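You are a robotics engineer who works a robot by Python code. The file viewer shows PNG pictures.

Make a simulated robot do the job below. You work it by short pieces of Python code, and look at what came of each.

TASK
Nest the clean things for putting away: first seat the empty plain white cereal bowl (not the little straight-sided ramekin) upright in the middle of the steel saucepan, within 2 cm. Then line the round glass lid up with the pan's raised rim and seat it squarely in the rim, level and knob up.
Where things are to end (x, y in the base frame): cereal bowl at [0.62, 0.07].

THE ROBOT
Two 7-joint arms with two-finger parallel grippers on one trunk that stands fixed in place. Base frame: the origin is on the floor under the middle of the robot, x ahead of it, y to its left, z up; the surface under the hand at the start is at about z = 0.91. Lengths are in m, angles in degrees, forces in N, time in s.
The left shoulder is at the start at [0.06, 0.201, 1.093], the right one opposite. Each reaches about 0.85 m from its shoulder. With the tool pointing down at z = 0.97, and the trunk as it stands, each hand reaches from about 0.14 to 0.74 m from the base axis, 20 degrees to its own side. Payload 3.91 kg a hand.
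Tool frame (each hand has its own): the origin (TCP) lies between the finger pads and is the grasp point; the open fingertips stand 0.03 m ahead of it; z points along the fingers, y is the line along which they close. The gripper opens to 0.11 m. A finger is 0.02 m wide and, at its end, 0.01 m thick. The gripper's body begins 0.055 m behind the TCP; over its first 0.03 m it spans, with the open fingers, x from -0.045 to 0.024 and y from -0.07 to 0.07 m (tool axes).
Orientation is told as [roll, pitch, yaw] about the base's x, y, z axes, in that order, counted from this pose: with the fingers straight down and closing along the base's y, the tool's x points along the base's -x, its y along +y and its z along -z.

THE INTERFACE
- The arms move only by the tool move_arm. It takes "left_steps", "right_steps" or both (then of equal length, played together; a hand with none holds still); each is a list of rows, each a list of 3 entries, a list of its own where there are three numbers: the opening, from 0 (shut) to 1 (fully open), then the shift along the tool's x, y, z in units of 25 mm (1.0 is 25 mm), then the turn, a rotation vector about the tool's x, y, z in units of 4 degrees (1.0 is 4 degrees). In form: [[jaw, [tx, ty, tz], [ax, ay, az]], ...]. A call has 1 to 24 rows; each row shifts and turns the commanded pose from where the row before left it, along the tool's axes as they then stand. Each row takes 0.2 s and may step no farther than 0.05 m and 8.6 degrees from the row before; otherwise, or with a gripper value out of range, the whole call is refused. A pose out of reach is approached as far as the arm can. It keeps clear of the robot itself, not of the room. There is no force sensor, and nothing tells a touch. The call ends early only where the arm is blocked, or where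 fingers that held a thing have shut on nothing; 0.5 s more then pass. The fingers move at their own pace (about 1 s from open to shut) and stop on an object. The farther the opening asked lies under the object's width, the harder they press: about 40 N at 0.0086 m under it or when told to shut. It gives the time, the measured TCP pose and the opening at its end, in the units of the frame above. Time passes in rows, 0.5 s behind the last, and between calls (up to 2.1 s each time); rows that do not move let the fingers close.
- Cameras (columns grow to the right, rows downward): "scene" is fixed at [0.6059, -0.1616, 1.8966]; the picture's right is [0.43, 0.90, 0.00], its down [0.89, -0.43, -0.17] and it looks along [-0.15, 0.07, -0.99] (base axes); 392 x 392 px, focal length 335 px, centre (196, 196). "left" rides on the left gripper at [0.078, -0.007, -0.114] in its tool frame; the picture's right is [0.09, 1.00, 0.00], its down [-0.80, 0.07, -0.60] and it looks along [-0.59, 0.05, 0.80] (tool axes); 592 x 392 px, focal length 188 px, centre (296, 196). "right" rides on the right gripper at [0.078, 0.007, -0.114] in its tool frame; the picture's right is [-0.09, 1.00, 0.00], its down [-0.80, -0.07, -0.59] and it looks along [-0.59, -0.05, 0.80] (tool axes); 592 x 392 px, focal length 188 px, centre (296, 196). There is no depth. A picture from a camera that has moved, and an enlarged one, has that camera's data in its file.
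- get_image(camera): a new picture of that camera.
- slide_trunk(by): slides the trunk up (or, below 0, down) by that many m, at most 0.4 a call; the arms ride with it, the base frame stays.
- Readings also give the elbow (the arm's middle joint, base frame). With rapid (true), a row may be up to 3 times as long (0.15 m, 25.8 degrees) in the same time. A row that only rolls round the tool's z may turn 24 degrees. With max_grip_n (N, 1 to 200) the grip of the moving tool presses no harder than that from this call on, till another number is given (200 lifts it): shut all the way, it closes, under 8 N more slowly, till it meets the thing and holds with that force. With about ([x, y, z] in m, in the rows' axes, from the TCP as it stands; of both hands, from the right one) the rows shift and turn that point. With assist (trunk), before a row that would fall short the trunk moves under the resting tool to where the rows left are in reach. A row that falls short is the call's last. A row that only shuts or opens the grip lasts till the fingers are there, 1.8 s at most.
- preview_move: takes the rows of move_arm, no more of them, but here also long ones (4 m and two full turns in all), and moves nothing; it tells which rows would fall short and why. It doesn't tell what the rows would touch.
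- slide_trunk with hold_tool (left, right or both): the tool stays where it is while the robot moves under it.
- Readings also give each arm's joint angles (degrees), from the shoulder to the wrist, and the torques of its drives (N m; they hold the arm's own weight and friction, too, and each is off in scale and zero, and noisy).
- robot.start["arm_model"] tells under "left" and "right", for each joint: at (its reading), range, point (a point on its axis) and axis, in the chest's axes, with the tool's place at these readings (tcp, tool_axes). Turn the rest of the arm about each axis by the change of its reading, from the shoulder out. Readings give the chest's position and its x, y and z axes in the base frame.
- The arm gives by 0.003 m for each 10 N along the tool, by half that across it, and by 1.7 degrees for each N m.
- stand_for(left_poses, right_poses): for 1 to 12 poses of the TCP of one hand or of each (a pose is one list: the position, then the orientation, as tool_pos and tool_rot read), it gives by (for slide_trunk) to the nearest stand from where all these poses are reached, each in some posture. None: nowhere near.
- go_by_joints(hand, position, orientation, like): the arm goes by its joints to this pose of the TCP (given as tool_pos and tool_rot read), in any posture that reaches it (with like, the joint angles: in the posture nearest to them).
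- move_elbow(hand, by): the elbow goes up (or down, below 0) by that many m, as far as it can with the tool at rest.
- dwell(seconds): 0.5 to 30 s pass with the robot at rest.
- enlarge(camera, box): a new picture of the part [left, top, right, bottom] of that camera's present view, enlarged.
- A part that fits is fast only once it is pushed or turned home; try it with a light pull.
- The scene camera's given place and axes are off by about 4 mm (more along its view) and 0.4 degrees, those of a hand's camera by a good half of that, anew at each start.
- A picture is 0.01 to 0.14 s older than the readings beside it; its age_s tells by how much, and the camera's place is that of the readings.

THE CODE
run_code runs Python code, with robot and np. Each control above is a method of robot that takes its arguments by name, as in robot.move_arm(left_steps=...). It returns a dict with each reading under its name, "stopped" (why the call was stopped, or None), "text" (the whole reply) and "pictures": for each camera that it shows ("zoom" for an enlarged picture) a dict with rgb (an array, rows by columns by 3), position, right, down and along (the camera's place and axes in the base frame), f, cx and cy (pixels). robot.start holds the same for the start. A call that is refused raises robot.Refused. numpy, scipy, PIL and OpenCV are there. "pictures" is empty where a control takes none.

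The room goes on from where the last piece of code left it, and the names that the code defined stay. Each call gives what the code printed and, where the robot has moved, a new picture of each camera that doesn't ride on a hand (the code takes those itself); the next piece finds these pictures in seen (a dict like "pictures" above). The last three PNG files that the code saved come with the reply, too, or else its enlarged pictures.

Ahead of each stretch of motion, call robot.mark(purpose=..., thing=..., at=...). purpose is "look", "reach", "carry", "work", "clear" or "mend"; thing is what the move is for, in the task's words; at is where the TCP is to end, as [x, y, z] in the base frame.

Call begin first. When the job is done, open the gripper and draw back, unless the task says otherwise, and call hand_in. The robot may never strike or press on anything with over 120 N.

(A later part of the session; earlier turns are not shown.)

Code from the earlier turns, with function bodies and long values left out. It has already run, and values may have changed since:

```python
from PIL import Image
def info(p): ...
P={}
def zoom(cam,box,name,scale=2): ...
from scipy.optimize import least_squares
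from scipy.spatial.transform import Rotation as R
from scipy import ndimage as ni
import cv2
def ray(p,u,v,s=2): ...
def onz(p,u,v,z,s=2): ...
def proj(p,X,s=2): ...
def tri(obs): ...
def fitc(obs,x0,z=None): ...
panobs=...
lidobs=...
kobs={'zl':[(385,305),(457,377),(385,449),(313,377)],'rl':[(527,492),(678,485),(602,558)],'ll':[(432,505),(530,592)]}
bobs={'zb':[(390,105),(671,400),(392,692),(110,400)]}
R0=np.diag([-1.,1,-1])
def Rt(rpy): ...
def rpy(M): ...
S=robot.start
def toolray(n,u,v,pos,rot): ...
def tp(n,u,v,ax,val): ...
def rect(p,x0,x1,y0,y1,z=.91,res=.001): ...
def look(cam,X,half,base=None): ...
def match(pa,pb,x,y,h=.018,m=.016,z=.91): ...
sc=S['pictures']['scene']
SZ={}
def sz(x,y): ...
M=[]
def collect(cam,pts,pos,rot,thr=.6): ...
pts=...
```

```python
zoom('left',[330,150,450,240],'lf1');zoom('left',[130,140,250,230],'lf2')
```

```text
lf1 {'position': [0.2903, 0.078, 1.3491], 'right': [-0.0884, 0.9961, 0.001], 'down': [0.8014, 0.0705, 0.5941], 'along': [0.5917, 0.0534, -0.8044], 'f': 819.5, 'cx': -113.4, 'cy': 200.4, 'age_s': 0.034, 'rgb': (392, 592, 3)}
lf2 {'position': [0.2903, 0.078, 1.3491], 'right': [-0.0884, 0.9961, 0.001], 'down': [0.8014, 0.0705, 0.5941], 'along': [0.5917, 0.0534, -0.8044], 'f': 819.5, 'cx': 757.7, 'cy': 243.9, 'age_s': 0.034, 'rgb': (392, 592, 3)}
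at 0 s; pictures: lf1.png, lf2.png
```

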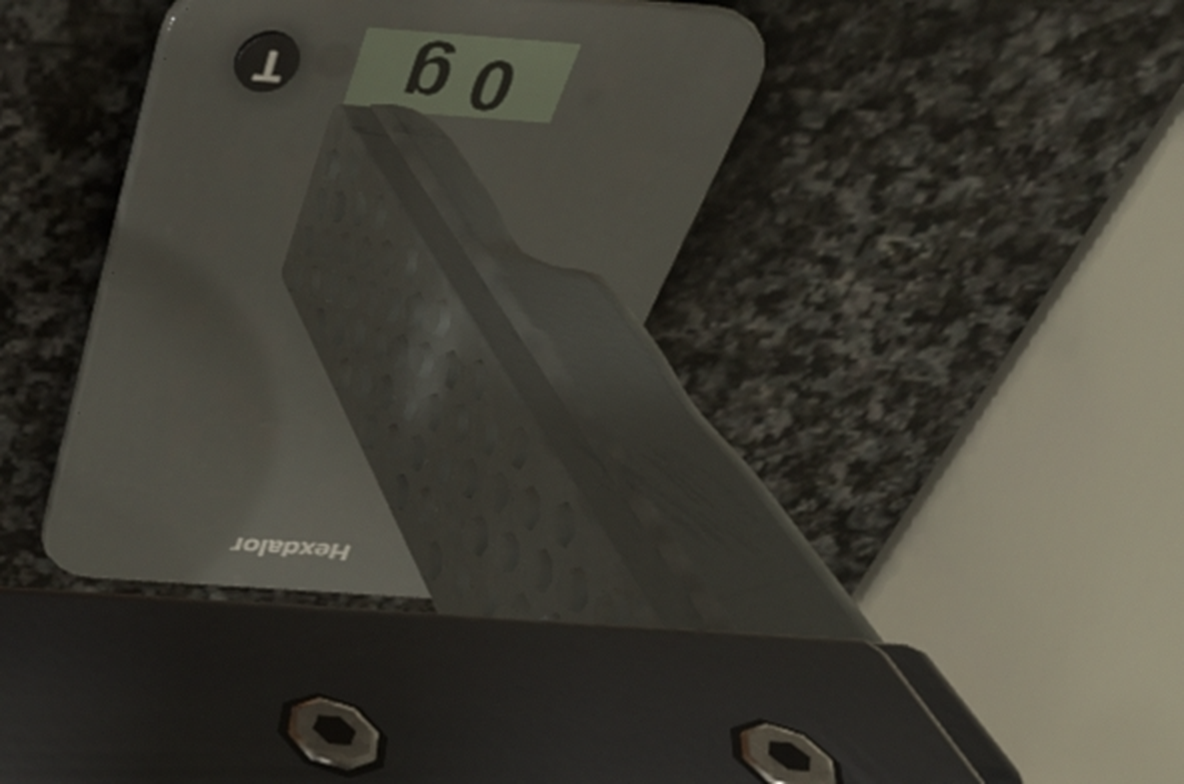

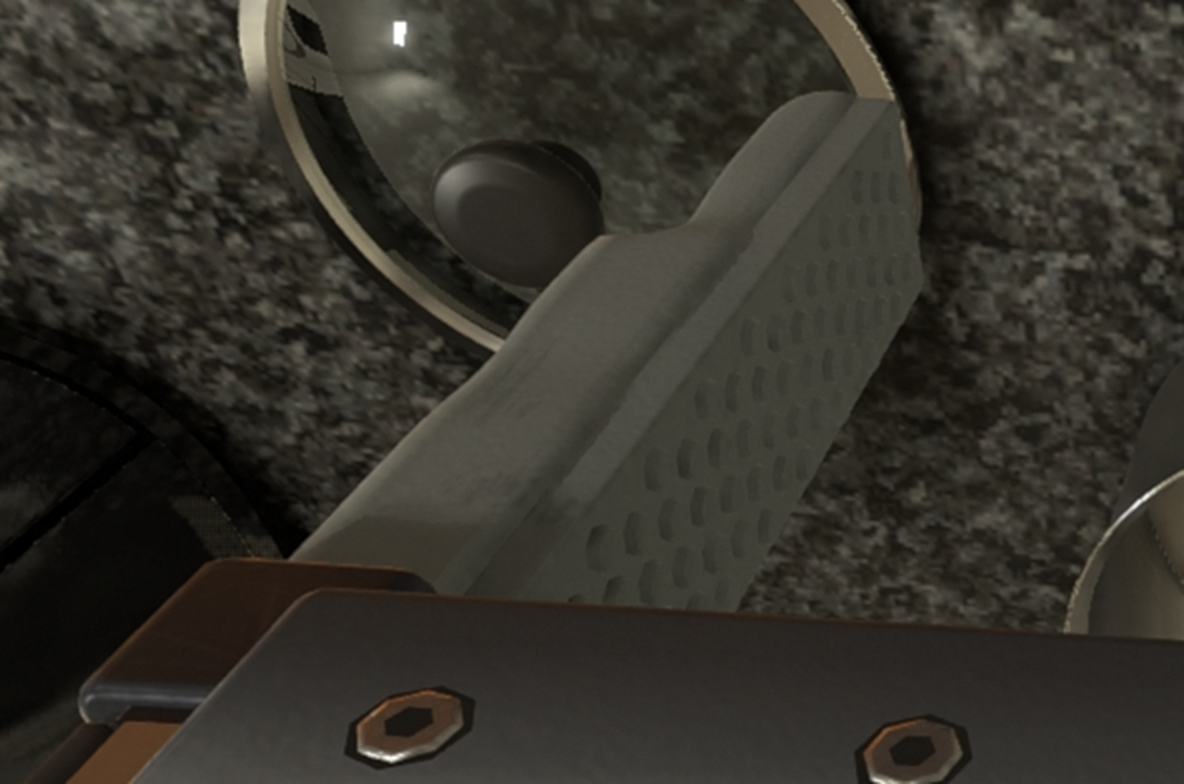

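```python
for c in ['left','right']:
    p=P[c+'0'];Mx=Rt(S[c+'_tool_rot'])
    print(c,(Mx.T@(np.array(p['position'])-S[c+'_tool_pos'])).round(4),[(Mx.T@np.array(p[k])).round(4) for k in['right','down','along']])
FT=[]
for c,n,u,v,sx,sy in [('right','rf1',276,113,1,1),('right','rf1',252,295,-1,1),('right','rf2',843,117,1,-1),('right','rf2',898,280,-1,-1),('left','lf1',341,105,1,1),('left','lf1',283,274,-1,1),('left','lf2',896,99,1,-1),('left','lf2',923,283,-1,-1)]:
    o,d=toolray(n,u,v,S[c+'_tool_pos'],S[c+'_tool_rot']);FT.append((c,o,d,sx,sy*.055)); print(c,(o+d*(sy*.055-o[1])/d[1]).round(4))
IDX={'scene':0,'left':6,'right':12}
def ba():
    views=sorted({tuple(m[2].round(4)) for m in M})
    def f(x):
        r=[]
        for cam,da,ob,db,Mt in M:
            k=IDX[cam]; vi=21+6*views.index(tuple(ob.round(4)))
            oa=np.array(sc['position'])+x[0:3]; a=R.from_rotvec(x[3:6]).apply(da)
            o2=ob+Mt@x[k:k+3]+x[vi:vi+3]; b=R.from_rotvec(Mt@x[k+3:k+6]+x[vi+3:vi+6]).apply(db)
            A=oa+a*(x[18]-oa[2])/a[2];B=o2+b*(x[18]-o2[2])/b[2]
            r+=list((A-B)[:2]/.0003)
        for c,o,d,sx,y in FT:
            k=IDX[c]; r+=list(np.cross(np.array([sx*x[19],y,x[20]])-o-x[k:k+3],R.from_rotvec(x[k+3:k+6]).apply(d))/.002)
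        r+=list(x[0:3]/[.003,.003,.006])+list(x[3:6]/.005)
        for k in(6,12): r+=list(x[k:k+3]/.002)+list(x[k+3:k+6]/.0035)
        r+=[(x[18]-.91)/.004,(x[19]-.0098)/.0005,(x[20]-.03)/.003]
        for i in range(len(views)): r+=list(x[21+6*i:24+6*i]/.0006)+list(x[24+6*i:27+6*i]/.0015)
        return np.array(r)
    x0=np.zeros(21+6*len(views));x0[18:21]=[.91,.01,.03]
    s=least_squares(f,x0,x_scale=.001,loss='soft_l1',f_scale=2)
    sd=np.sqrt(np.diag(np.linalg.inv(s.jac.T@s.jac)))
    print('x',(s.x[:18]*1000).round(1).reshape(3,6),s.x[18:21].round(4),'\nviews',(s.x[21:]*1000).round(1).reshape(-1,6),'\nsd',(sd[:21]*1000).round(1),'rms',np.sqrt((s.fun[:2*len(M)]**2).mean()).round(2))
    return s.x,views
X,views=ba()
def corr(p,cam,rot=None):
    q=dict(p);k=IDX[cam]
    if cam=='scene': t=X[:3];w=X[3:6]
    else:
        Mt=Rt(rot);t=Mt@X[k:k+3];w=Mt@X[k+3:k+6]
        key=tuple(np.array(p['position']).round(4))
        if key in views: vi=21+6*views.index(key);t=t+X[vi:vi+3];w=w+X[vi+3:vi+6]
    q['position']=np.array(p['position'])+t
    for a in['right','down','along']: q[a]=R.from_rotvec(w).apply(np.array(p[a]))
    return q
RAW={}
for n,p in P.items():
    cam='scene' if p['position'][2]>1.8 else ('left' if p['position'][1]>0 else 'right')
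    RAW[n]=(p,cam,None if cam=='scene' else S[cam+'_tool_rot'])
def recorr():
    for n,a in RAW.items(): P[n]=corr(*a)
recorr()
print('pan floor',tri([('zp',328,410),('lp',613,466)]))
print('pan rim',fitc(panobs,[.62,.07,.09,1.0]))
print('lid rim',fitc(lidobs,[.5,-.16,.09,.92]))
print('knob',fitc(kobs,[.5,-.16,.02,.96]))
ledge={'zp':[(400,85),(699,400),(400,696),(88,380),(655,232)],'rp':[(829,390),(735,555),(660,610),(800,310),(800,480)],'lp':[(268,612),(290,525)]}
print('ledge',fitc(ledge,[.62,.07,.09,1.0]))
print('floor edge',fitc({'zp':[(330,139),(604,420),(340,689),(530,215),(530,598)],'lp':[(340,490),(400,585),(450,625),(765,641),(870,540),(830,596)]},[.62,.07,.08,.915]))
for z in [.96,.97,.98]: print(z,fitc(bobs,[.75,-.2,.08,1],z))
for z in [.915,.92]: print(z,fitc({'zb':[(378,234),(499,362),(378,489),(257,362)]},[.75,-.2,.04,1],z))
```

```text
left [ 0.0761 -0.009  -0.1138] [array([ 0.0901,  0.9959, -0.001 ]), array([-0.8013,  0.0719, -0.5941]), array([-0.5916,  0.0544,  0.8044])]
right [ 0.0804  0.0073 -0.1143] [array([-8.91e-02,  9.96e-01, -7.00e-04]), array([-0.7984, -0.0719, -0.5979]), array([-0.5956, -0.0528,  0.8015])]
right [0.0145 0.055  0.0244]
right [-0.0043  0.055   0.0243]
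right [ 0.0134 -0.055   0.0282]
right [-0.0053 -0.055   0.0283]
left [0.0072 0.055  0.0372]
left [-0.0135  0.055   0.038 ]
left [ 0.017  -0.055   0.0144]
left [-0.0005 -0.055   0.0147]
x [[-1.1 -0.4 -4.9 -0.9 -0.2  4.2]
 [-0.9  3.9 -0.1 -1.2 -1.   3. ]
 [-2.9 -0.3 -0.1  3.8  0.8 -2.1]] [0.9088 0.0097 0.0285] 
views [[ 0.   0.1  0.   0.1 -0.2 -0.6]
 [ 0.  -0.1  0.  -0.7  0.3  0.3]] 
sd [2.5 1.8 3.2 1.8 2.6 2.4 1.  1.  1.3 1.6 1.9 2.5 1.1 0.9 1.3 1.7 1.7 2.5
 2.2 0.4 1.8] rms 0.2
pan floor (array([0.6208, 0.0707, 0.9144]), array([0.0001, 0.0001]))
pan rim (array([0.6207, 0.0707, 0.0891, 1.0011]), np.float64(0.0017))
lid rim (array([ 0.5106, -0.1602,  0.0901,  0.9177]), np.float64(0.0026))
knob (array([ 0.511 , -0.1602,  0.0204,  0.9633]), np.float64(0.0002))
ledge (array([0.6208, 0.0708, 0.0841, 0.9958]), np.float64(0.0008))
floor edge (array([0.6197, 0.0711, 0.0818, 0.9168]), np.float64(0.0027))
0.96 (array([ 0.7603, -0.1813,  0.0764]), np.float64(0.0001))
0.97 (array([ 0.7586, -0.1811,  0.0756]), np.float64(0.0001))
0.98 (array([ 0.757 , -0.1809,  0.0748]), np.float64(0.0001))
0.915 (array([ 0.758 , -0.1815,  0.0348]), np.float64(0.0002))
0.92 (array([ 0.7572, -0.1814,  0.0346]), np.float64(0.0002))
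at 0 s; pictures: none, as the robot has not moved
```

```python
def rad(obs,c,z):
    for n,pts in obs.items(): print(n,[round(1000*np.linalg.norm(onz(P[n],u,v,z)[:2]-c),1) for u,v in pts])
rad(panobs,np.array([.6208,.0707]),1.002);rad(lidobs,np.array([.5108,-.1602]),.918)
def polar(p,c,z,r0,r1,dr=.0001):
    rs=np.arange(r0,r1,dr);th=np.radians(np.arange(0,360,1/3))
    RR,TH=np.meshgrid(rs,th,indexing='ij')
    uv=proj(p,np.c_[c[0]+(RR*np.cos(TH)).ravel(),c[1]+(RR*np.sin(TH)).ravel(),np.full(RR.size,z)],1)-.5
    im=np.stack([ni.map_coordinates(p['rgb'][...,k].astype(float),[uv[:,1],uv[:,0]],order=1).reshape(RR.shape) for k in range(3)],-1)
    im=(255*(im/255)**.6).astype(np.uint8).copy()
    for r in np.arange(np.ceil(r0*200)/200,r1,.005):
        i=int(round((r-r0)/dr)); 
        if i<len(rs): im[i,::6]=[255,0,0]; cv2.putText(im,str(round(r*1000)),(2,i),0,.4,(255,255,0))
    return im
Image.fromarray(np.vstack([polar(P[n],[.6208,.0707],1.002,.075,.1) for n in['zp','rp','lp']])).save('pp.png')
Image.fromarray(np.vstack([polar(P[n],[.5108,-.1602],.918,.072,.097) for n in['zl','rl','ll']])).save('pl.png')
```

```text
zp [np.float64(88.8), np.float64(88.7), np.float64(89.8), np.float64(89.1), np.float64(90.3), np.float64(90.4), np.float64(87.1), np.float64(88.3)]
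rp [np.float64(89.2), np.float64(89.1), np.float64(86.0), np.float64(88.0), np.float64(91.2), np.float64(89.0), np.float64(89.4)]
lp [np.float64(89.3), np.float64(89.0), np.float64(89.3), np.float64(89.5), np.float64(89.6), np.float64(89.6), np.float64(89.6)]
zl [np.float64(90.3), np.float64(90.0), np.float64(89.7), np.float64(90.2), np.float64(90.8), np.float64(90.4)]
rl [np.float64(89.7), np.float64(90.0), np.float64(91.3), np.float64(90.2)]
ll [np.float64(90.0), np.float64(91.2), np.float64(90.1), np.float64(87.0)]
at 0 s; pictures: pp.png, pl.png
```

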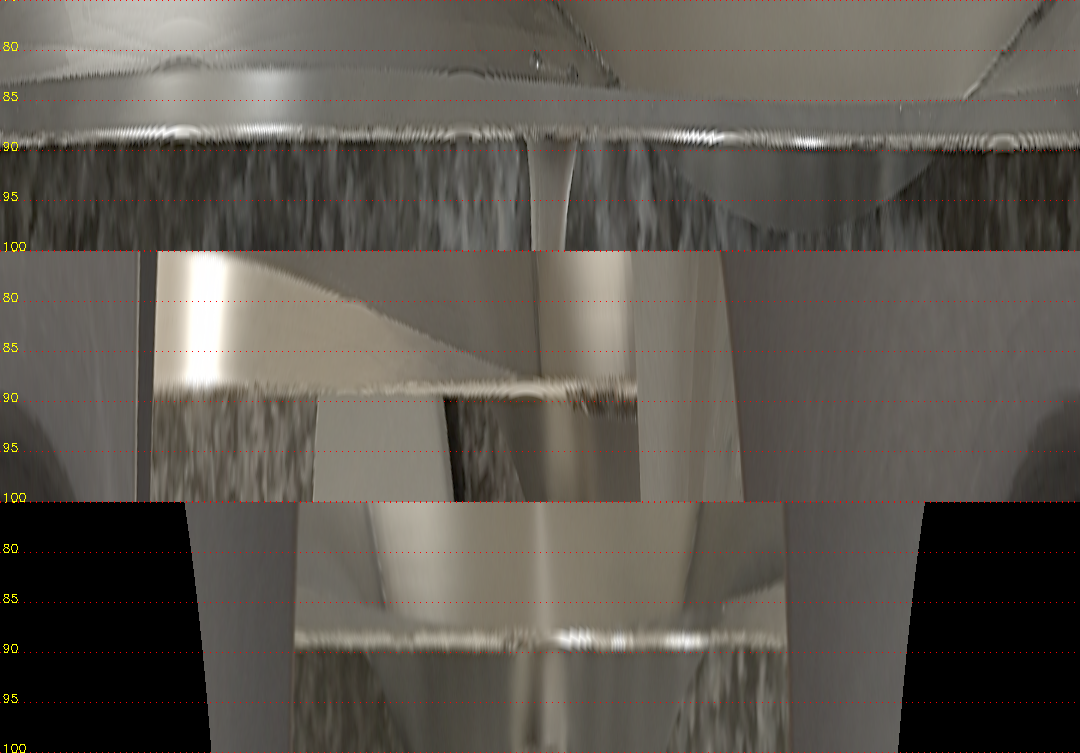

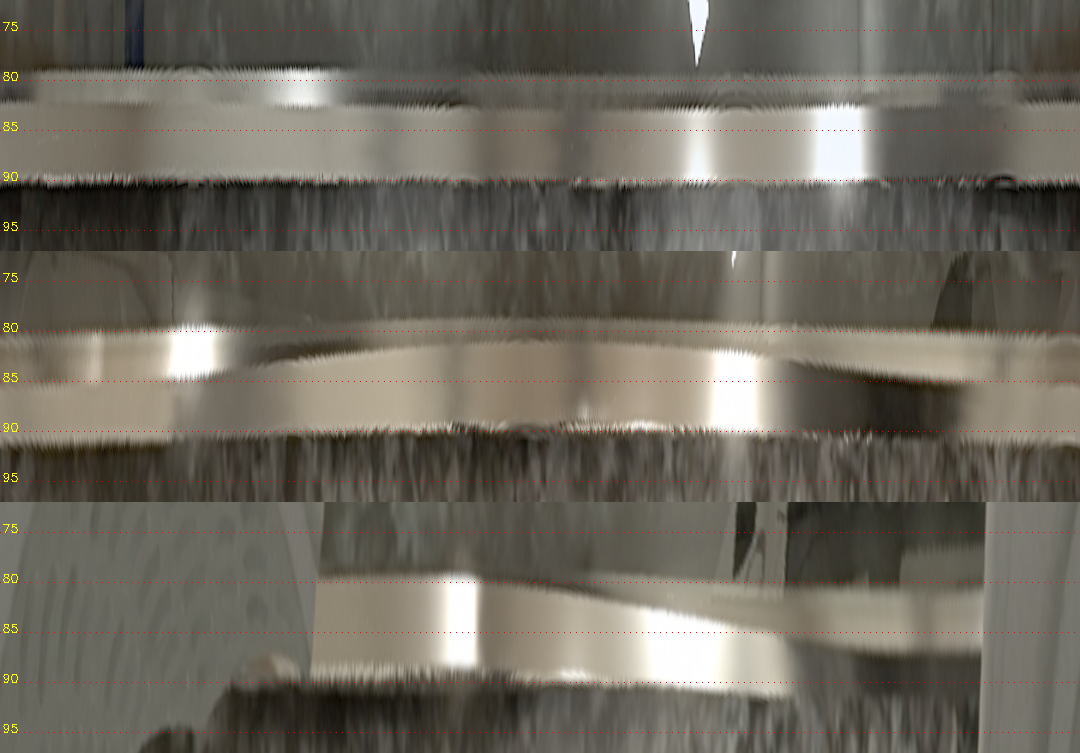

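```python
for u,v in [(560,350),(640,420),(720,600),(740,720)]: print('base',onz(P['s2'],u,v,.92).round(3))
for u,v in [(480,360),(560,400),(610,470),(700,660)]: print('top',onz(P['s2'],u,v,1.2).round(3),onz(P['s2'],u,v,1.28).round(3))
from scipy.spatial.transform import Slerp
from scipy.interpolate import PchipInterpolator
cur={'p':np.array([.4035,-.1894,1.1643]),'R':Rt([0,0,0]),'j':1.0}
def mkrows(poses):
    p,Mx=cur['p'],cur['R'];rows=[]
    for q,N,j in poses:
        t=Mx.T@(q-p)/.025;w=np.degrees(R.from_matrix(Mx.T@N).as_rotvec())/4
        rows.append([float(j),t.round(5).tolist(),w.round(5).tolist()]);p,Mx=q,N
    return rows
def ease(n,a=.25):
    t=(np.arange(200*n)+.5)/(200*n);v=np.minimum(1,np.minimum(t,1-t)/a);s=np.cumsum(v);return (s/s[-1])[199::200]
def path(wps,n,jaw=None,a=.25):
    ps=np.array([cur['p']]+[w[0] for w in wps]);Rs=[cur['R']]+[w[1] for w in wps]
    rv=np.array([R.from_matrix(r@Rs[0].T).as_rotvec() for r in Rs])
    d=np.maximum(np.linalg.norm(np.diff(ps,axis=0),axis=1),np.linalg.norm(np.diff(rv,axis=0),axis=1)*.3)+1e-6
    s=np.r_[0,np.cumsum(d)]/d.sum();fp=PchipInterpolator(s,ps);fr=PchipInterpolator(s,rv)
    j=cur['j'] if jaw is None else jaw
    return [(fp(u),R.from_rotvec(fr(u)).as_matrix()@Rs[0],j) for u in ease(n,a)]
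LOG=[]
def go(poses,**kw):
    global last
    rows=mkrows(poses);r=robot.move_arm(right_steps=rows,**kw);last=r
    cur['p'],cur['R'],cur['j']=poses[-1]
    e=np.array(r['right_tool_pos'])-cur['p'];LOG.append(e)
    print('stopped',r['stopped'],'t',r['time'],'pos',r['right_tool_pos'],'rot',r['right_tool_rot'],'w',r['right_grip_width'],'\n cmd',cur['p'].round(4),rpy(cur['R']).round(1),'err mm',(e*1000).round(1),'\n q',r['right_joint angles'],'tq',r['right_joint torques'],'elbow',r['right_elbow'],'chest',r['chest position'])
    return r
def Rg(yaw,tilt): # tilt: fingertips lean toward tool +y (the bowl's middle)
    return Rt([0,0,yaw])@R.from_euler('x',-tilt,degrees=True).as_matrix()
print(Rg(-90,10).round(2),rpy(Rg(-90,10)))
W1=(np.array([.57,-.183,1.085]),Rg(-80,6))
ps=path([W1],14,jaw=.36)
print(np.abs([np.linalg.norm(r[2])*4 for r in mkrows(ps)]).max())
ps2=ps+[(np.array([.675,-.181,1.04]),Rg(-90,10),.36),(np.array([.681,-.181,.99]),Rg(-90,10),.36),(np.array([.675,-.181,1.11]),Rg(-90,10),.36),(np.array([.585,.01,1.11]),Rg(-30,7),.36),(np.array([.585,.01,1.0]),Rg(-30,7),.36)]
print(robot.preview_move(right_steps=mkrows(ps2))['text'])
def camat(p,Mx): return dict(position=p+Mx@[.078,.007,-.114],right=Mx@[-.089,.996,0],down=Mx@[-.80,-.072,-.595],along=Mx@[-.593,-.053,.803],f=188.2,cx=296,cy=196)
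th=np.radians(np.arange(0,360,45))
print(proj(camat(*W1),np.c_[.7578+.075*np.cos(th),-.181+.075*np.sin(th),np.full(8,.975)],1).round())
```

```text
base [ 0.611 -0.341  0.92 ]
base [ 0.679 -0.31   0.92 ]
base [ 0.81  -0.309  0.92 ]
base [ 0.885 -0.329  0.92 ]
top [ 0.597 -0.327  1.2  ] [ 0.597 -0.308  1.28 ]
top [ 0.632 -0.299  1.2  ] [ 0.628 -0.283  1.28 ]
top [ 0.673 -0.29   1.2  ] [ 0.665 -0.275  1.28 ]
top [ 0.772 -0.287  1.2  ] [ 0.752 -0.273  1.28 ]
[[-0.    0.98  0.17]
 [ 1.    0.    0.  ]
 [ 0.    0.17 -0.98]] [ 10.   0. -90.]
7.636857788802931
every row is in reach
[[476. 146.]
 [488. 103.]
 [461.  78.]
 [408.  96.]
 [375. 141.]
 [377. 178.]
 [404. 190.]
 [441. 179.]]
at 0 s; pictures: scene
```

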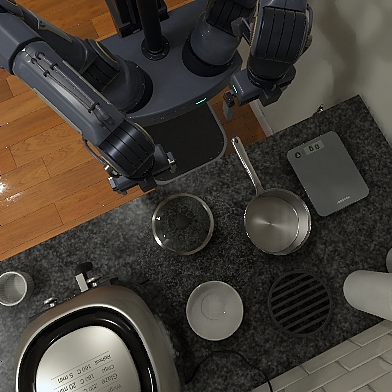

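```python
robot.mark(purpose='reach',thing='white cereal bowl',at=[.682,-.181,.99])
r=go(ps)
def shot(name,cam='right'):
    p=robot.get_image(camera=cam)['pictures'][cam];RAW[name]=(p,cam,last[cam+'_tool_rot']);P[name]=corr(*RAW[name])
    Image.fromarray(p['rgb']).resize((1184,784),Image.LANCZOS).save(name+'.png');return p
def zm(cam,box,name):
    p=robot.enlarge(camera=cam,box=[int(b) for b in box])['pictures']['zoom'];RAW[name]=(p,cam,None if cam=='scene' else last[cam+'_tool_rot']);P[name]=corr(*RAW[name])
    im=Image.fromarray(p['rgb']); im.resize((im.width*2,im.height*2),Image.LANCZOS).save(name+'.png');return p
shot('r1');zm('right',[325,60,525,200],'r1b')
```

```text
stopped None t 3.9 pos [0.5694, -0.1829, 1.0869] rot [5.8, -0.1, -79.9] w 0.0394 
 cmd [ 0.57  -0.183  1.085] [  6.   0. -80.] err mm [-0.6  0.1  1.9] 
 q [-14.9, 35.7, -8.7, 71.9, -15.6, 70.0, 91.8] tq [-4.27, -17.56, 2.62, -4.42, 0.12, -0.18, -0.02] elbow [0.2499, -0.2482, 1.3667] chest [0.0026, -0.0006, 1.0924]
at 4 s; pictures: scene, r1.png, r1b.png
```

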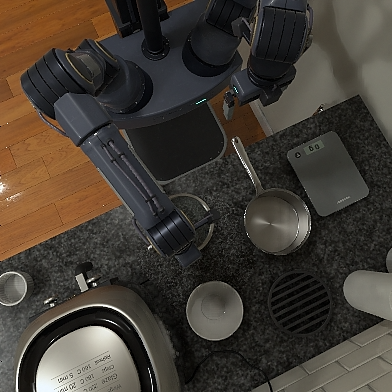

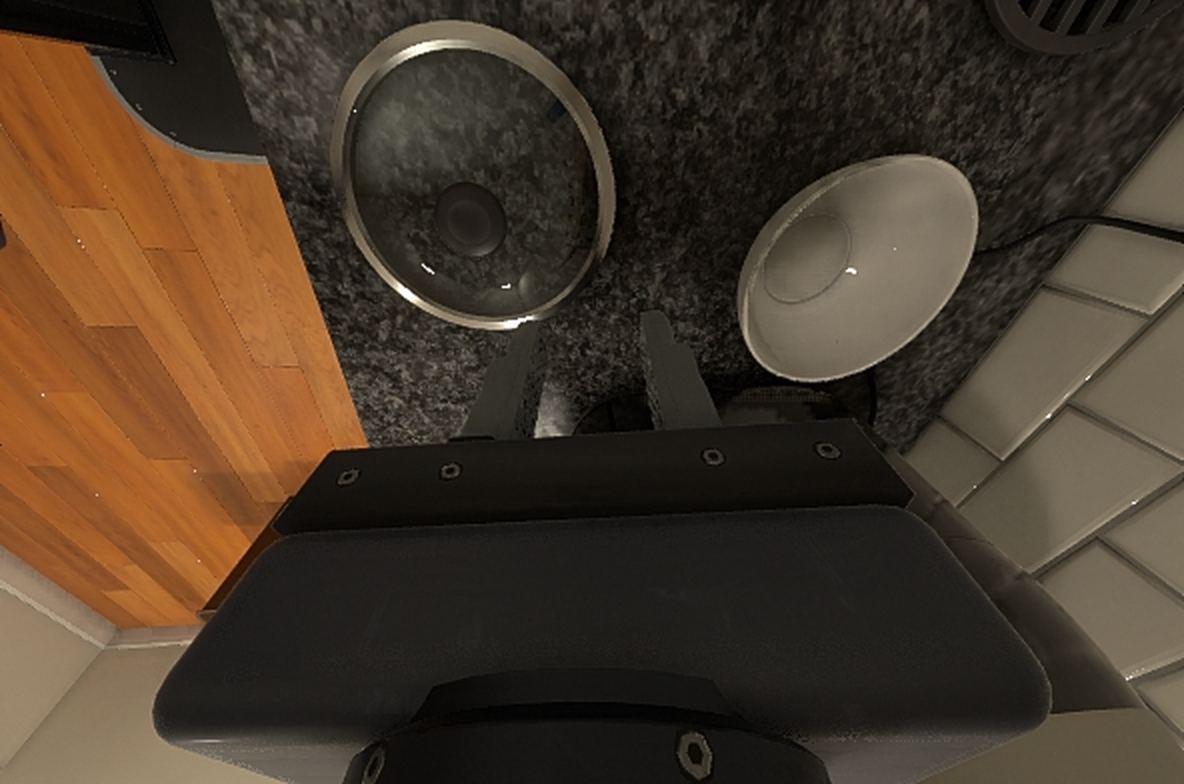

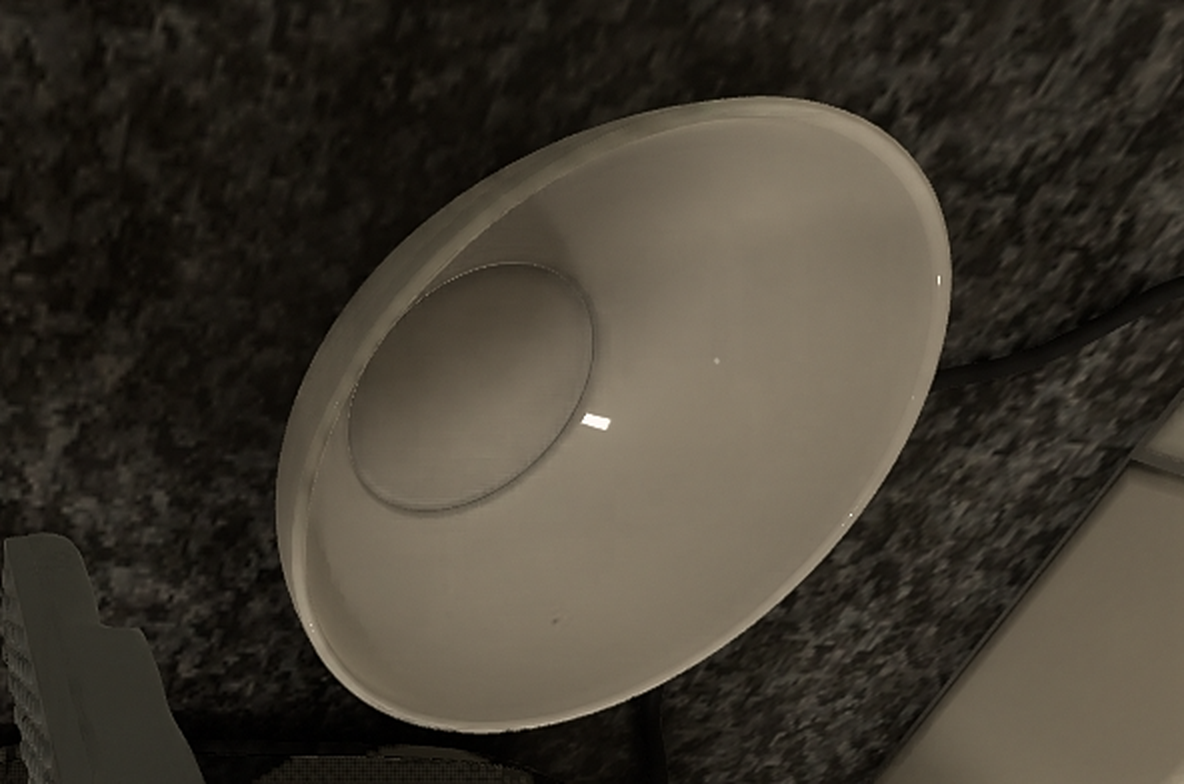

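```python
collect('right',[(.68,-.08),(.72,-.06),(.66,-.04),(.8,-.06),(.85,-.1),(.88,-.14),(.56,-.04),(.5,-.04),(.44,-.06),(.66,-.26)],last['right_tool_pos'],last['right_tool_rot'],.8)
X,views=ba();recorr()
def contour(n,thr):
    g=ni.gaussian_filter(cv2.resize(P[n]['rgb'],None,fx=2,fy=2,interpolation=cv2.INTER_CUBIC).mean(2),1.)
    m=cv2.morphologyEx((g>thr).astype(np.uint8),cv2.MORPH_OPEN,cv2.getStructuringElement(cv2.MORPH_ELLIPSE,(61,61)))
    cs,_=cv2.findContours(m,cv2.RETR_EXTERNAL,cv2.CHAIN_APPROX_NONE);return max(cs,key=cv2.contourArea)[:,0]+.5
cb=contour('r1b',48);cs_=contour('zb',70)
far=[tuple(q) for q in cb[::15] if (q[0]>800 and q[1]<330) or (q[1]>690 and q[0]<600)]
print('rim',fitc({'zb':[tuple(q) for q in cs_[::40]],'r1b':far},[.758,-.181,.075,.975]))
print('floor',fitc({'zb':[(378,234),(499,362),(378,489),(257,362)],'r1b':[(515,263),(594,340),(430,512),(349,430)]},[.758,-.181,.035,.92]))
print('speck',tri([('zb',262,582),('r1b',556,621)]))
c=fitc({'zb':[tuple(q) for q in cs_[::40]],'r1b':far},[.758,-.181,.075,.975])[0]
sel=[q for q in cb[::3] if q[0]<800 and q[1]<650 and q[0]+q[1]<1000]
for z in np.arange(.985,.92,-.004):
    print(round(z,3),round(1000*min(np.linalg.norm(onz(P['r1b'],u,v,z)[:2]-c[:2]) for u,v in sel),1))
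im=cv2.resize(P['r1b']['rgb'],None,fx=2,fy=2).copy()
for q in cb[::5]: cv2.circle(im,(int(q[0]),int(q[1])),1,(255,0,0))
Image.fromarray(im).save('o.png')
```

```text
right 0.68 -0.08 [ 0.977  -0.0027 -0.0013]
x [[-1.6 -0.6 -6.  -1.3  1.   2.6]
 [-0.3  3.7  0.  -1.1 -0.9  4.4]
 [-1.8 -0.2 -0.3  3.5  1.3 -0.8]] [0.9094 0.0098 0.0295] 
views [[-0.1 -0.   0.  -0.1 -0.1 -0.8]
 [ 0.  -0.2 -0.1 -1.1  0.1 -0.1]
 [ 0.1  0.3  0.1  0.5 -0.3  0.2]] 
sd [2.5 1.7 2.5 1.8 2.5 2.2 1.  1.  1.3 1.6 1.9 2.4 0.8 0.7 1.3 1.7 1.7 2.3
 1.9 0.4 1.7] rms 0.2
rim (array([ 0.7551, -0.1822,  0.0746,  0.9794]), np.float64(0.0009))
floor (array([ 0.7552, -0.1823,  0.0344,  0.9205]), np.float64(0.0003))
speck (array([ 0.7884, -0.2357,  0.9514]), array([0.0004, 0.0004]))
0.985 58.4
0.981 55.9
0.977 53.5
0.973 51.1
0.969 48.8
0.965 46.6
0.961 44.5
0.957 42.5
0.953 40.6
0.949 38.9
0.945 37.4
0.941 36.1
0.937 35.0
0.933 34.1
0.929 33.4
0.925 33.0
0.921 32.0
at 4 s; pictures: o.png
```

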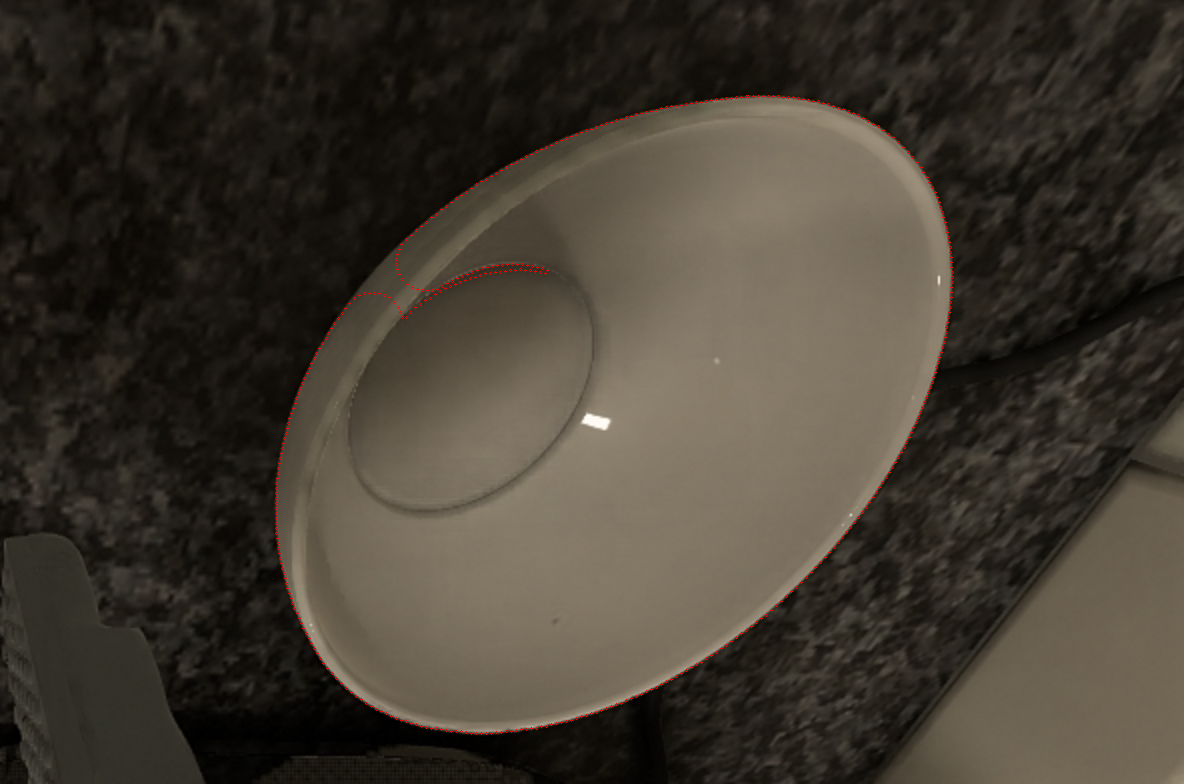

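```python
def collect2(pts,thr=.85):
    cam='right';base=robot.get_image(camera=cam)['pictures'][cam]
    for x,y in pts:
        cs=proj(base,[[x+a,y+b,.91] for a in(-.027,.027) for b in(-.027,.027)],1)
        if (np.array([x,y,.91])-base['position'])@np.array(base['along'])<.05: continue
        lo=np.floor(cs.min(0))-3;hi=np.ceil(cs.max(0))+3
        if lo.min()<0 or hi[0]>592 or hi[1]>392: continue
        pb=robot.enlarge(camera=cam,box=[int(v) for v in(*lo,*hi)])['pictures']['zoom'];best=None
        for pa in list(SZ.values())+[RAW[k][0] for k in('zb','zp','zl')]+[sz(x,y)]:
            r=match(pa,pb,x,y,.015,.01)
            if r and(best is None or r[0]>best[0]):best=r
        r=best
        if r and r[0]>thr:
            print(x,y,np.round(r,4).tolist())
            da=np.array([x,y,.91])-pa['position'];db=np.array([x+r[1],y+r[2],.91])-pb['position']
            M.append((cam,da/np.linalg.norm(da),np.array(pb['position']),db/np.linalg.norm(db),Rt(last['right_tool_rot'])))
collect2([(.72,-.08),(.64,-.1),(.64,-.16),(.64,-.21),(.8,-.07),(.86,-.1),(.88,-.14),(.92,-.08),(.92,-.18),(.42,-.25),(.45,-.3),(.5,-.3),(.45,-.38),(.66,-.26)])
X,views=ba();recorr()
c=fitc({'zb':[tuple(q) for q in cs_[::40]],'r1b':far},[.758,-.181,.075,.975])[0];print(c)
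hull=cv2.convexHull(cb.astype(np.float32))[:,0]
sel=[q for q in hull if q[0]<800 and q[1]<650 and q[0]+q[1]<1000]
for z in np.arange(.985,.93,-.004):
    print(round(z,3),round(1000*min(np.linalg.norm(onz(P['r1b'],u,v,z)[:2]-c[:2]) for u,v in sel),1))
print('pan floor',tri([('zp',328,410),('lp',613,466)]),'knob',fitc(kobs,[.5,-.16,.02,.96]))
Image.fromarray(np.vstack([polar(P[n],c[:2],c[3],.06,.085) for n in['zb','r1b']])).save('pp.png')
```

```text
0.72 -0.08 [0.9732, -0.0026, -0.0012]
0.64 -0.1 [0.9811, -0.0028, -0.0013]
0.64 -0.16 [0.9651, -0.0027, -0.0012]
0.64 -0.21 [0.982, -0.0028, -0.0011]
0.8 -0.07 [0.9783, -0.0021, -0.0011]
0.92 -0.08 [0.9728, -0.0007, -0.001]
0.45 -0.3 [0.9459, -0.0018, -0.0001]
x [[-4.1  0.  -8.  -1.6 -0.1  2.3]
 [-0.2  3.3  0.1 -1.  -0.9  4.8]
 [-1.4  0.4 -0.1  5.5  1.  -0.9]] [0.9112 0.0098 0.0298] 
views [[-0.1 -0.1  0.1 -0.2 -0.1 -1. ]
 [-0.  -0.2  0.4  0.5  0.1 -0.6]
 [ 0.3  0.3 -0.5  0.2  1.5  0.8]] 
sd [2.6 1.7 2.4 1.7 2.7 2.2 1.  1.  1.3 1.6 1.9 2.5 0.7 0.7 1.3 1.4 1.6 2.2
 1.8 0.4 1.7] rms 0.2
[ 0.7535 -0.1816  0.0745  0.9789]
0.985 75.1
0.981 74.9
0.977 74.5
0.973 73.9
0.969 73.2
0.965 72.2
0.961 71.0
0.957 69.6
0.953 67.8
0.949 65.7
0.945 63.4
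0.941 61.0
0.937 58.6
0.933 56.3
pan floor (array([0.618 , 0.0691, 0.9168]), array([0.0001, 0.0001])) knob (array([ 0.5084, -0.1602,  0.0203,  0.9655]), np.float64(0.0002))
at 4 s; pictures: pp.png
```

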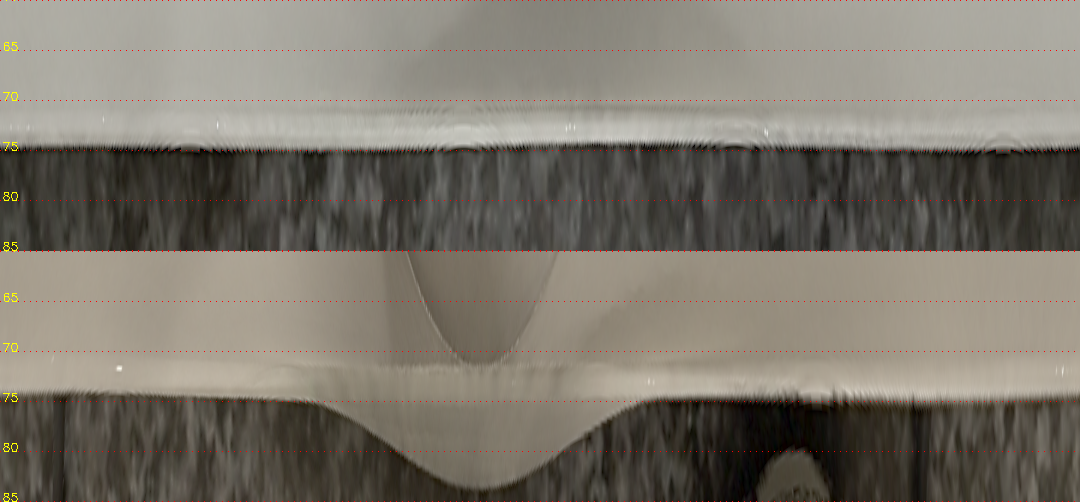

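```python
BC=np.array([.7538,-.1818]);RG=Rg(-90,10.5)
G=np.array([BC[0]-.0719,BC[1],.972])-.0222*RG[:,2];print(G)
robot.mark(purpose='reach',thing='white cereal bowl',at=G.tolist())
r=go(path([(G-.055*RG[:,2]+[-.006,0,0],RG),(G-.025*RG[:,2],RG),(G,RG)],10,a=.35))
shot('r2');zm('right',[250,90,470,230],'r2b');zm('right',[256,140,346,225],'r2c')
```

```text
[ 0.67785437 -0.1818      0.99382826]
stopped None t 6.3 pos [0.6781, -0.1806, 0.9966] rot [10.7, -0.1, -90.2] w 0.0394 
 cmd [ 0.6779 -0.1818  0.9938] [ 10.5   0.  -90. ] err mm [0.2 1.2 2.8] 
 q [-10.0, 57.2, -10.9, 50.3, -12.9, 64.0, 97.8] tq [-5.42, -19.33, 2.24, -3.63, 0.34, -0.41, -0.04] elbow [0.3396, -0.2184, 1.283] chest [0.0014, -0.0004, 1.0931]
at 6 s; pictures: scene, r2.png, r2b.png, r2c.png
```

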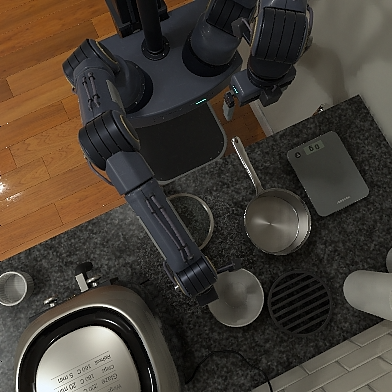

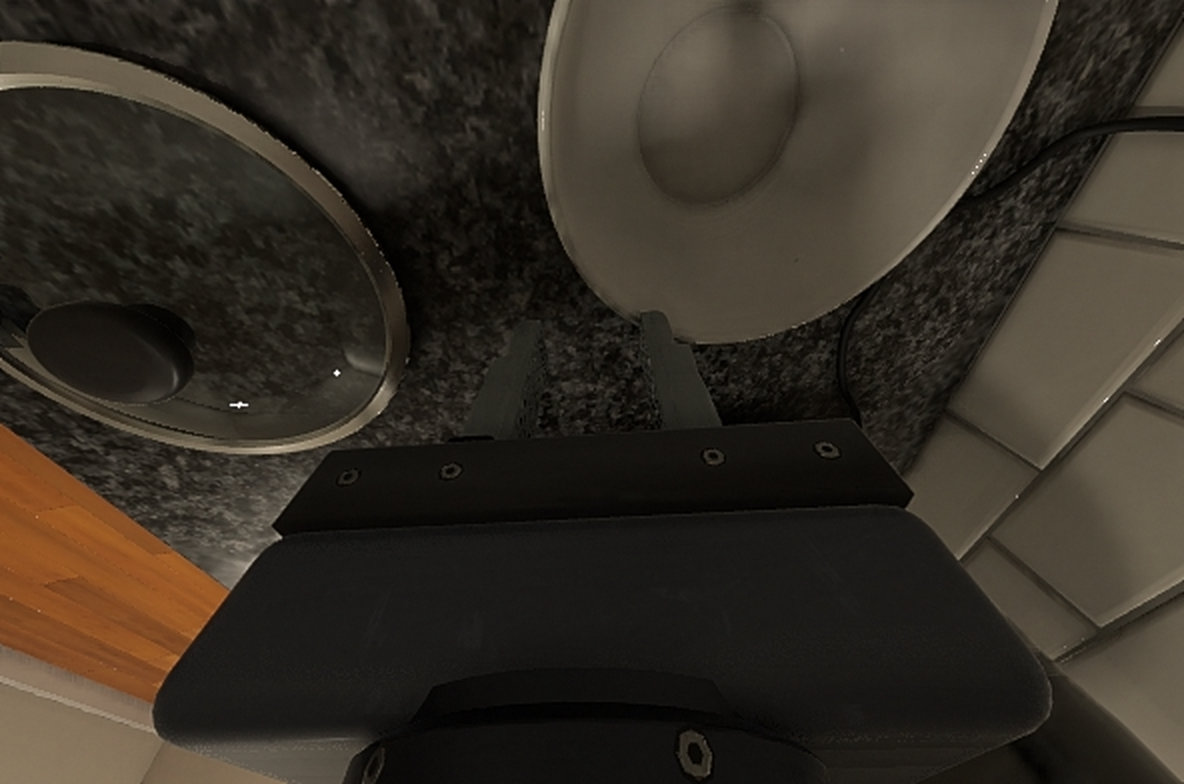

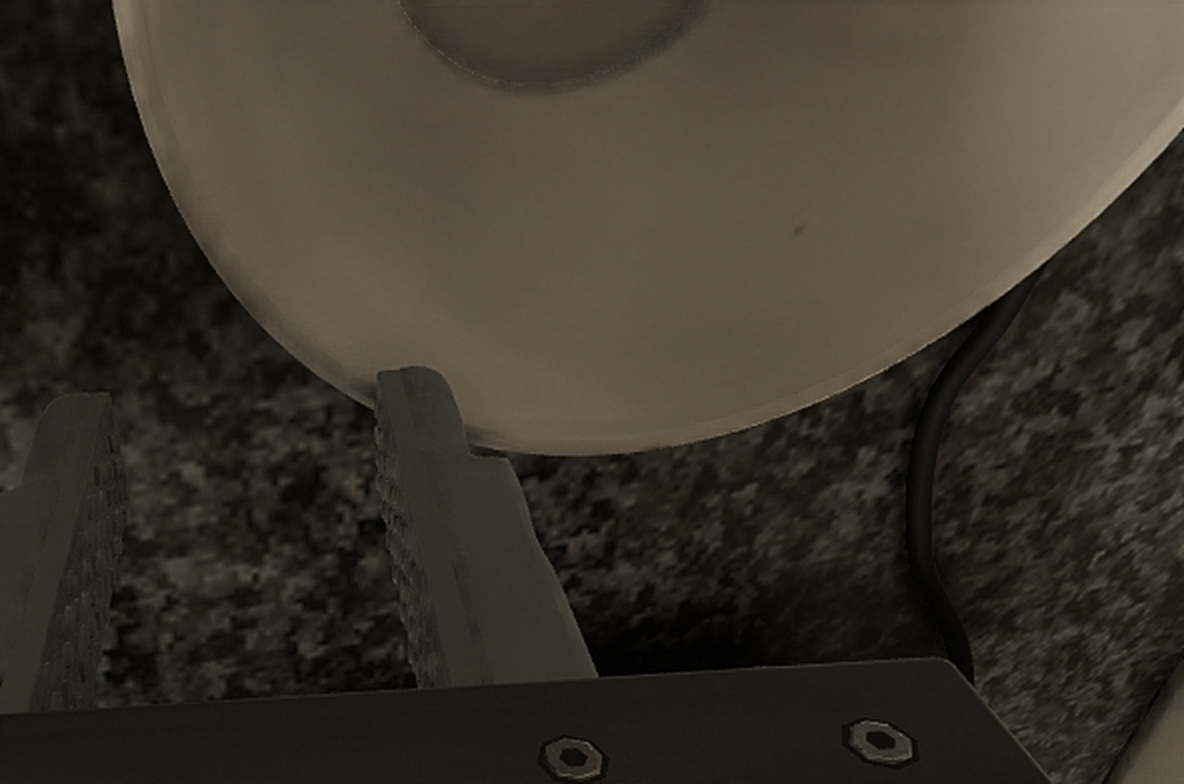

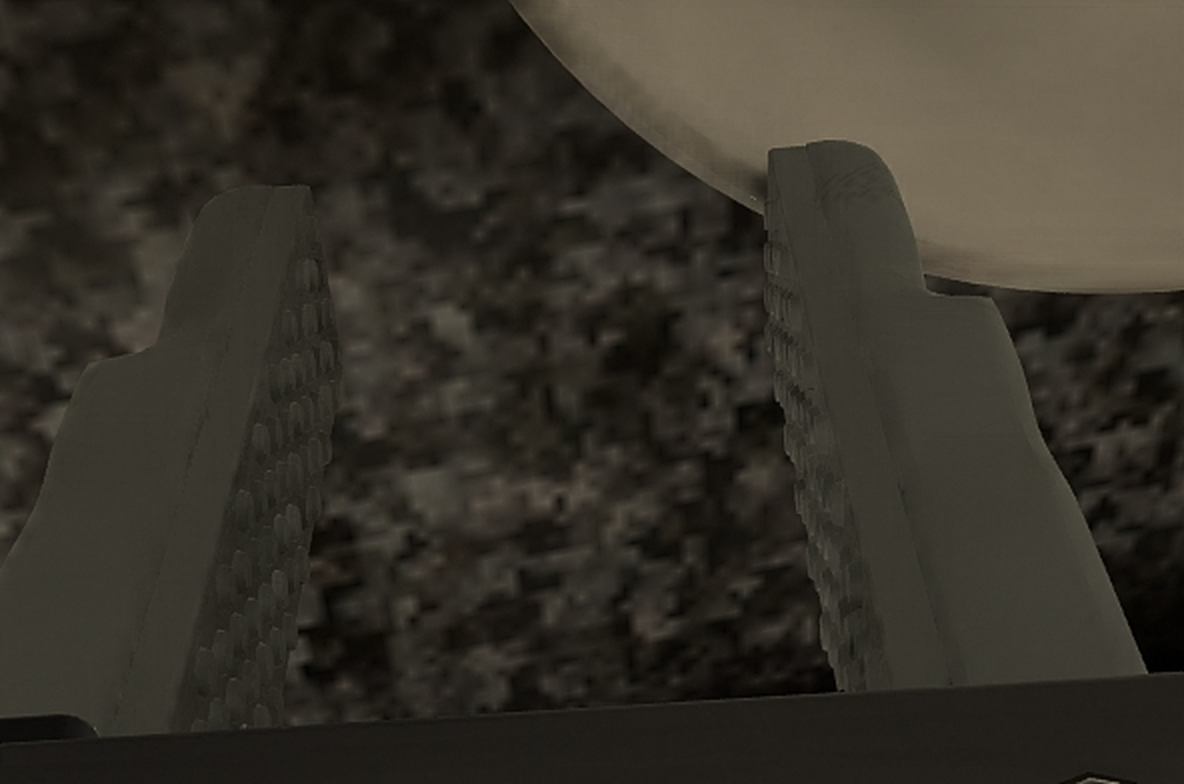

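```python
collect2([(.64,-.1),(.63,-.13),(.64,-.16),(.64,-.21),(.88,-.14),(.92,-.18),(.92,-.25),(.66,-.26),(.6,-.09)])
X,views=ba();recorr()
zm('right',[260,0,540,186],'r2d');zm('right',[0,135,120,215],'r2k')
def edgefit(n,C,N,rad_,w=.004,sign=-1,ths=None,minstep=8):
    # radial edge search about a guessed circle; returns pixel points
    p=P[n];g=ni.gaussian_filter(p['rgb'].astype(float).mean(2),.7);H,W=g.shape
    a=np.cross([0,1,0],N);a/=np.linalg.norm(a);b=np.cross(N,a);out=[]
    for t in np.radians(np.arange(0,360,4) if ths is None else ths):
        rs=np.linspace(rad_-w,rad_+w,81);uv=proj(p,C+np.outer(rs,a*np.cos(t)+b*np.sin(t)),1)
        if uv.min()<2 or uv[:,0].max()>W-2 or uv[:,1].max()>H-2: continue
        v=ni.map_coordinates(g,[uv[:,1]-.5,uv[:,0]-.5],order=1);d=sign*(v[8:]-v[:-8]);i=d.argmax()
        if d[i]>minstep: out.append(uv[i+4]*2)
    return np.array(out)
def fit3(sets,C0,N0):
    # sets: (name, pts, radius, offset along axis)
    def f(x):
        N=np.array([x[3],x[4],1.]);N/=np.linalg.norm(N);r=[]
        for n,pts,rr,off in sets:
            C=x[:3]+off*N
            for u,v in pts:
                o,d=ray(P[n],u,v);Q=o+d*((C-o)@N)/(d@N);r.append(np.linalg.norm(Q-C)-rr)
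        return np.array(r)*1000
    s=least_squares(f,np.r_[C0,N0[0]/N0[2],N0[1]/N0[2]],loss='cauchy',f_scale=.3,x_scale=[.001]*3+[.01]*2)
    N=np.array([s.x[3],s.x[4],1.]);N/=np.linalg.norm(N)
    print('C',s.x[:3].round(4),'tilt xy deg',np.degrees(s.x[3:]).round(1),'med res',np.median(np.abs(s.fun)).round(2),len(s.fun));return s.x[:3],N
Z=np.array([0,0,1.])
e=edgefit('r2d',np.r_[BC,.979],Z,.0747)
fl=[(638,125),(708,205),(799,70),(742,6)]
C,N=fit3([('r2d',e,.0746,0),('r2',fl,.0344,-.058)],np.r_[BC,.979],Z)
Mt=Rt(last['right_tool_rot']);Ct=Mt.T@(C-last['right_tool_pos']);Nt=Mt.T@N
print('bowl in tool',Ct.round(4),Nt.round(3),'rim pt',(Mt.T@(C+[-.0727,0,0]-last['right_tool_pos'])).round(4))
print(fitc({'zb':[tuple(q) for q in cs_[::40]],'r1b':far,'r2d':[tuple(q) for q in e]},[.758,-.181,.075,.975]))
```

```text
0.64 -0.1 [0.9759, -0.0024, -0.002]
0.63 -0.13 [0.9552, -0.0022, -0.0018]
0.64 -0.16 [0.9735, -0.0022, -0.0015]
0.92 -0.25 [0.9837, -0.0024, -0.0015]
x [[-3.9 -0.3 -6.  -1.9 -0.5  1.5]
 [-0.1  3.7 -0.1 -0.8 -0.9  5.6]
 [-1.2  0.2 -0.3  5.5  0.7  0. ]] [0.9102 0.0098 0.0298] 
views [[-0.1 -0.1  0.1 -0.1 -0.1 -1. ]
 [-0.1 -0.3  0.4  0.3  0.4 -0.7]
 [ 0.8 -0.  -0.8 -0.3  1.1  0.8]
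 [-0.4  0.4  0.3  0.3  0.1 -0.2]] 
sd [2.5 1.7 2.  1.7 2.6 2.  1.  0.9 1.3 1.6 1.9 2.4 0.7 0.6 1.3 1.3 1.6 2.1
 1.6 0.4 1.7] rms 0.21
C [ 0.7558 -0.1823  0.9809] tilt xy deg [ 1.4 -1.4] med res 0.33 13
bowl in tool [-0.0014  0.0735  0.0298] [-0.026  0.21  -0.977] rim pt [-0.0017  0.002   0.0164]
(array([ 0.7546, -0.1824,  0.0745,  0.9789]), np.float64(0.0037))
at 6 s; pictures: r2d.png, r2k.png
```

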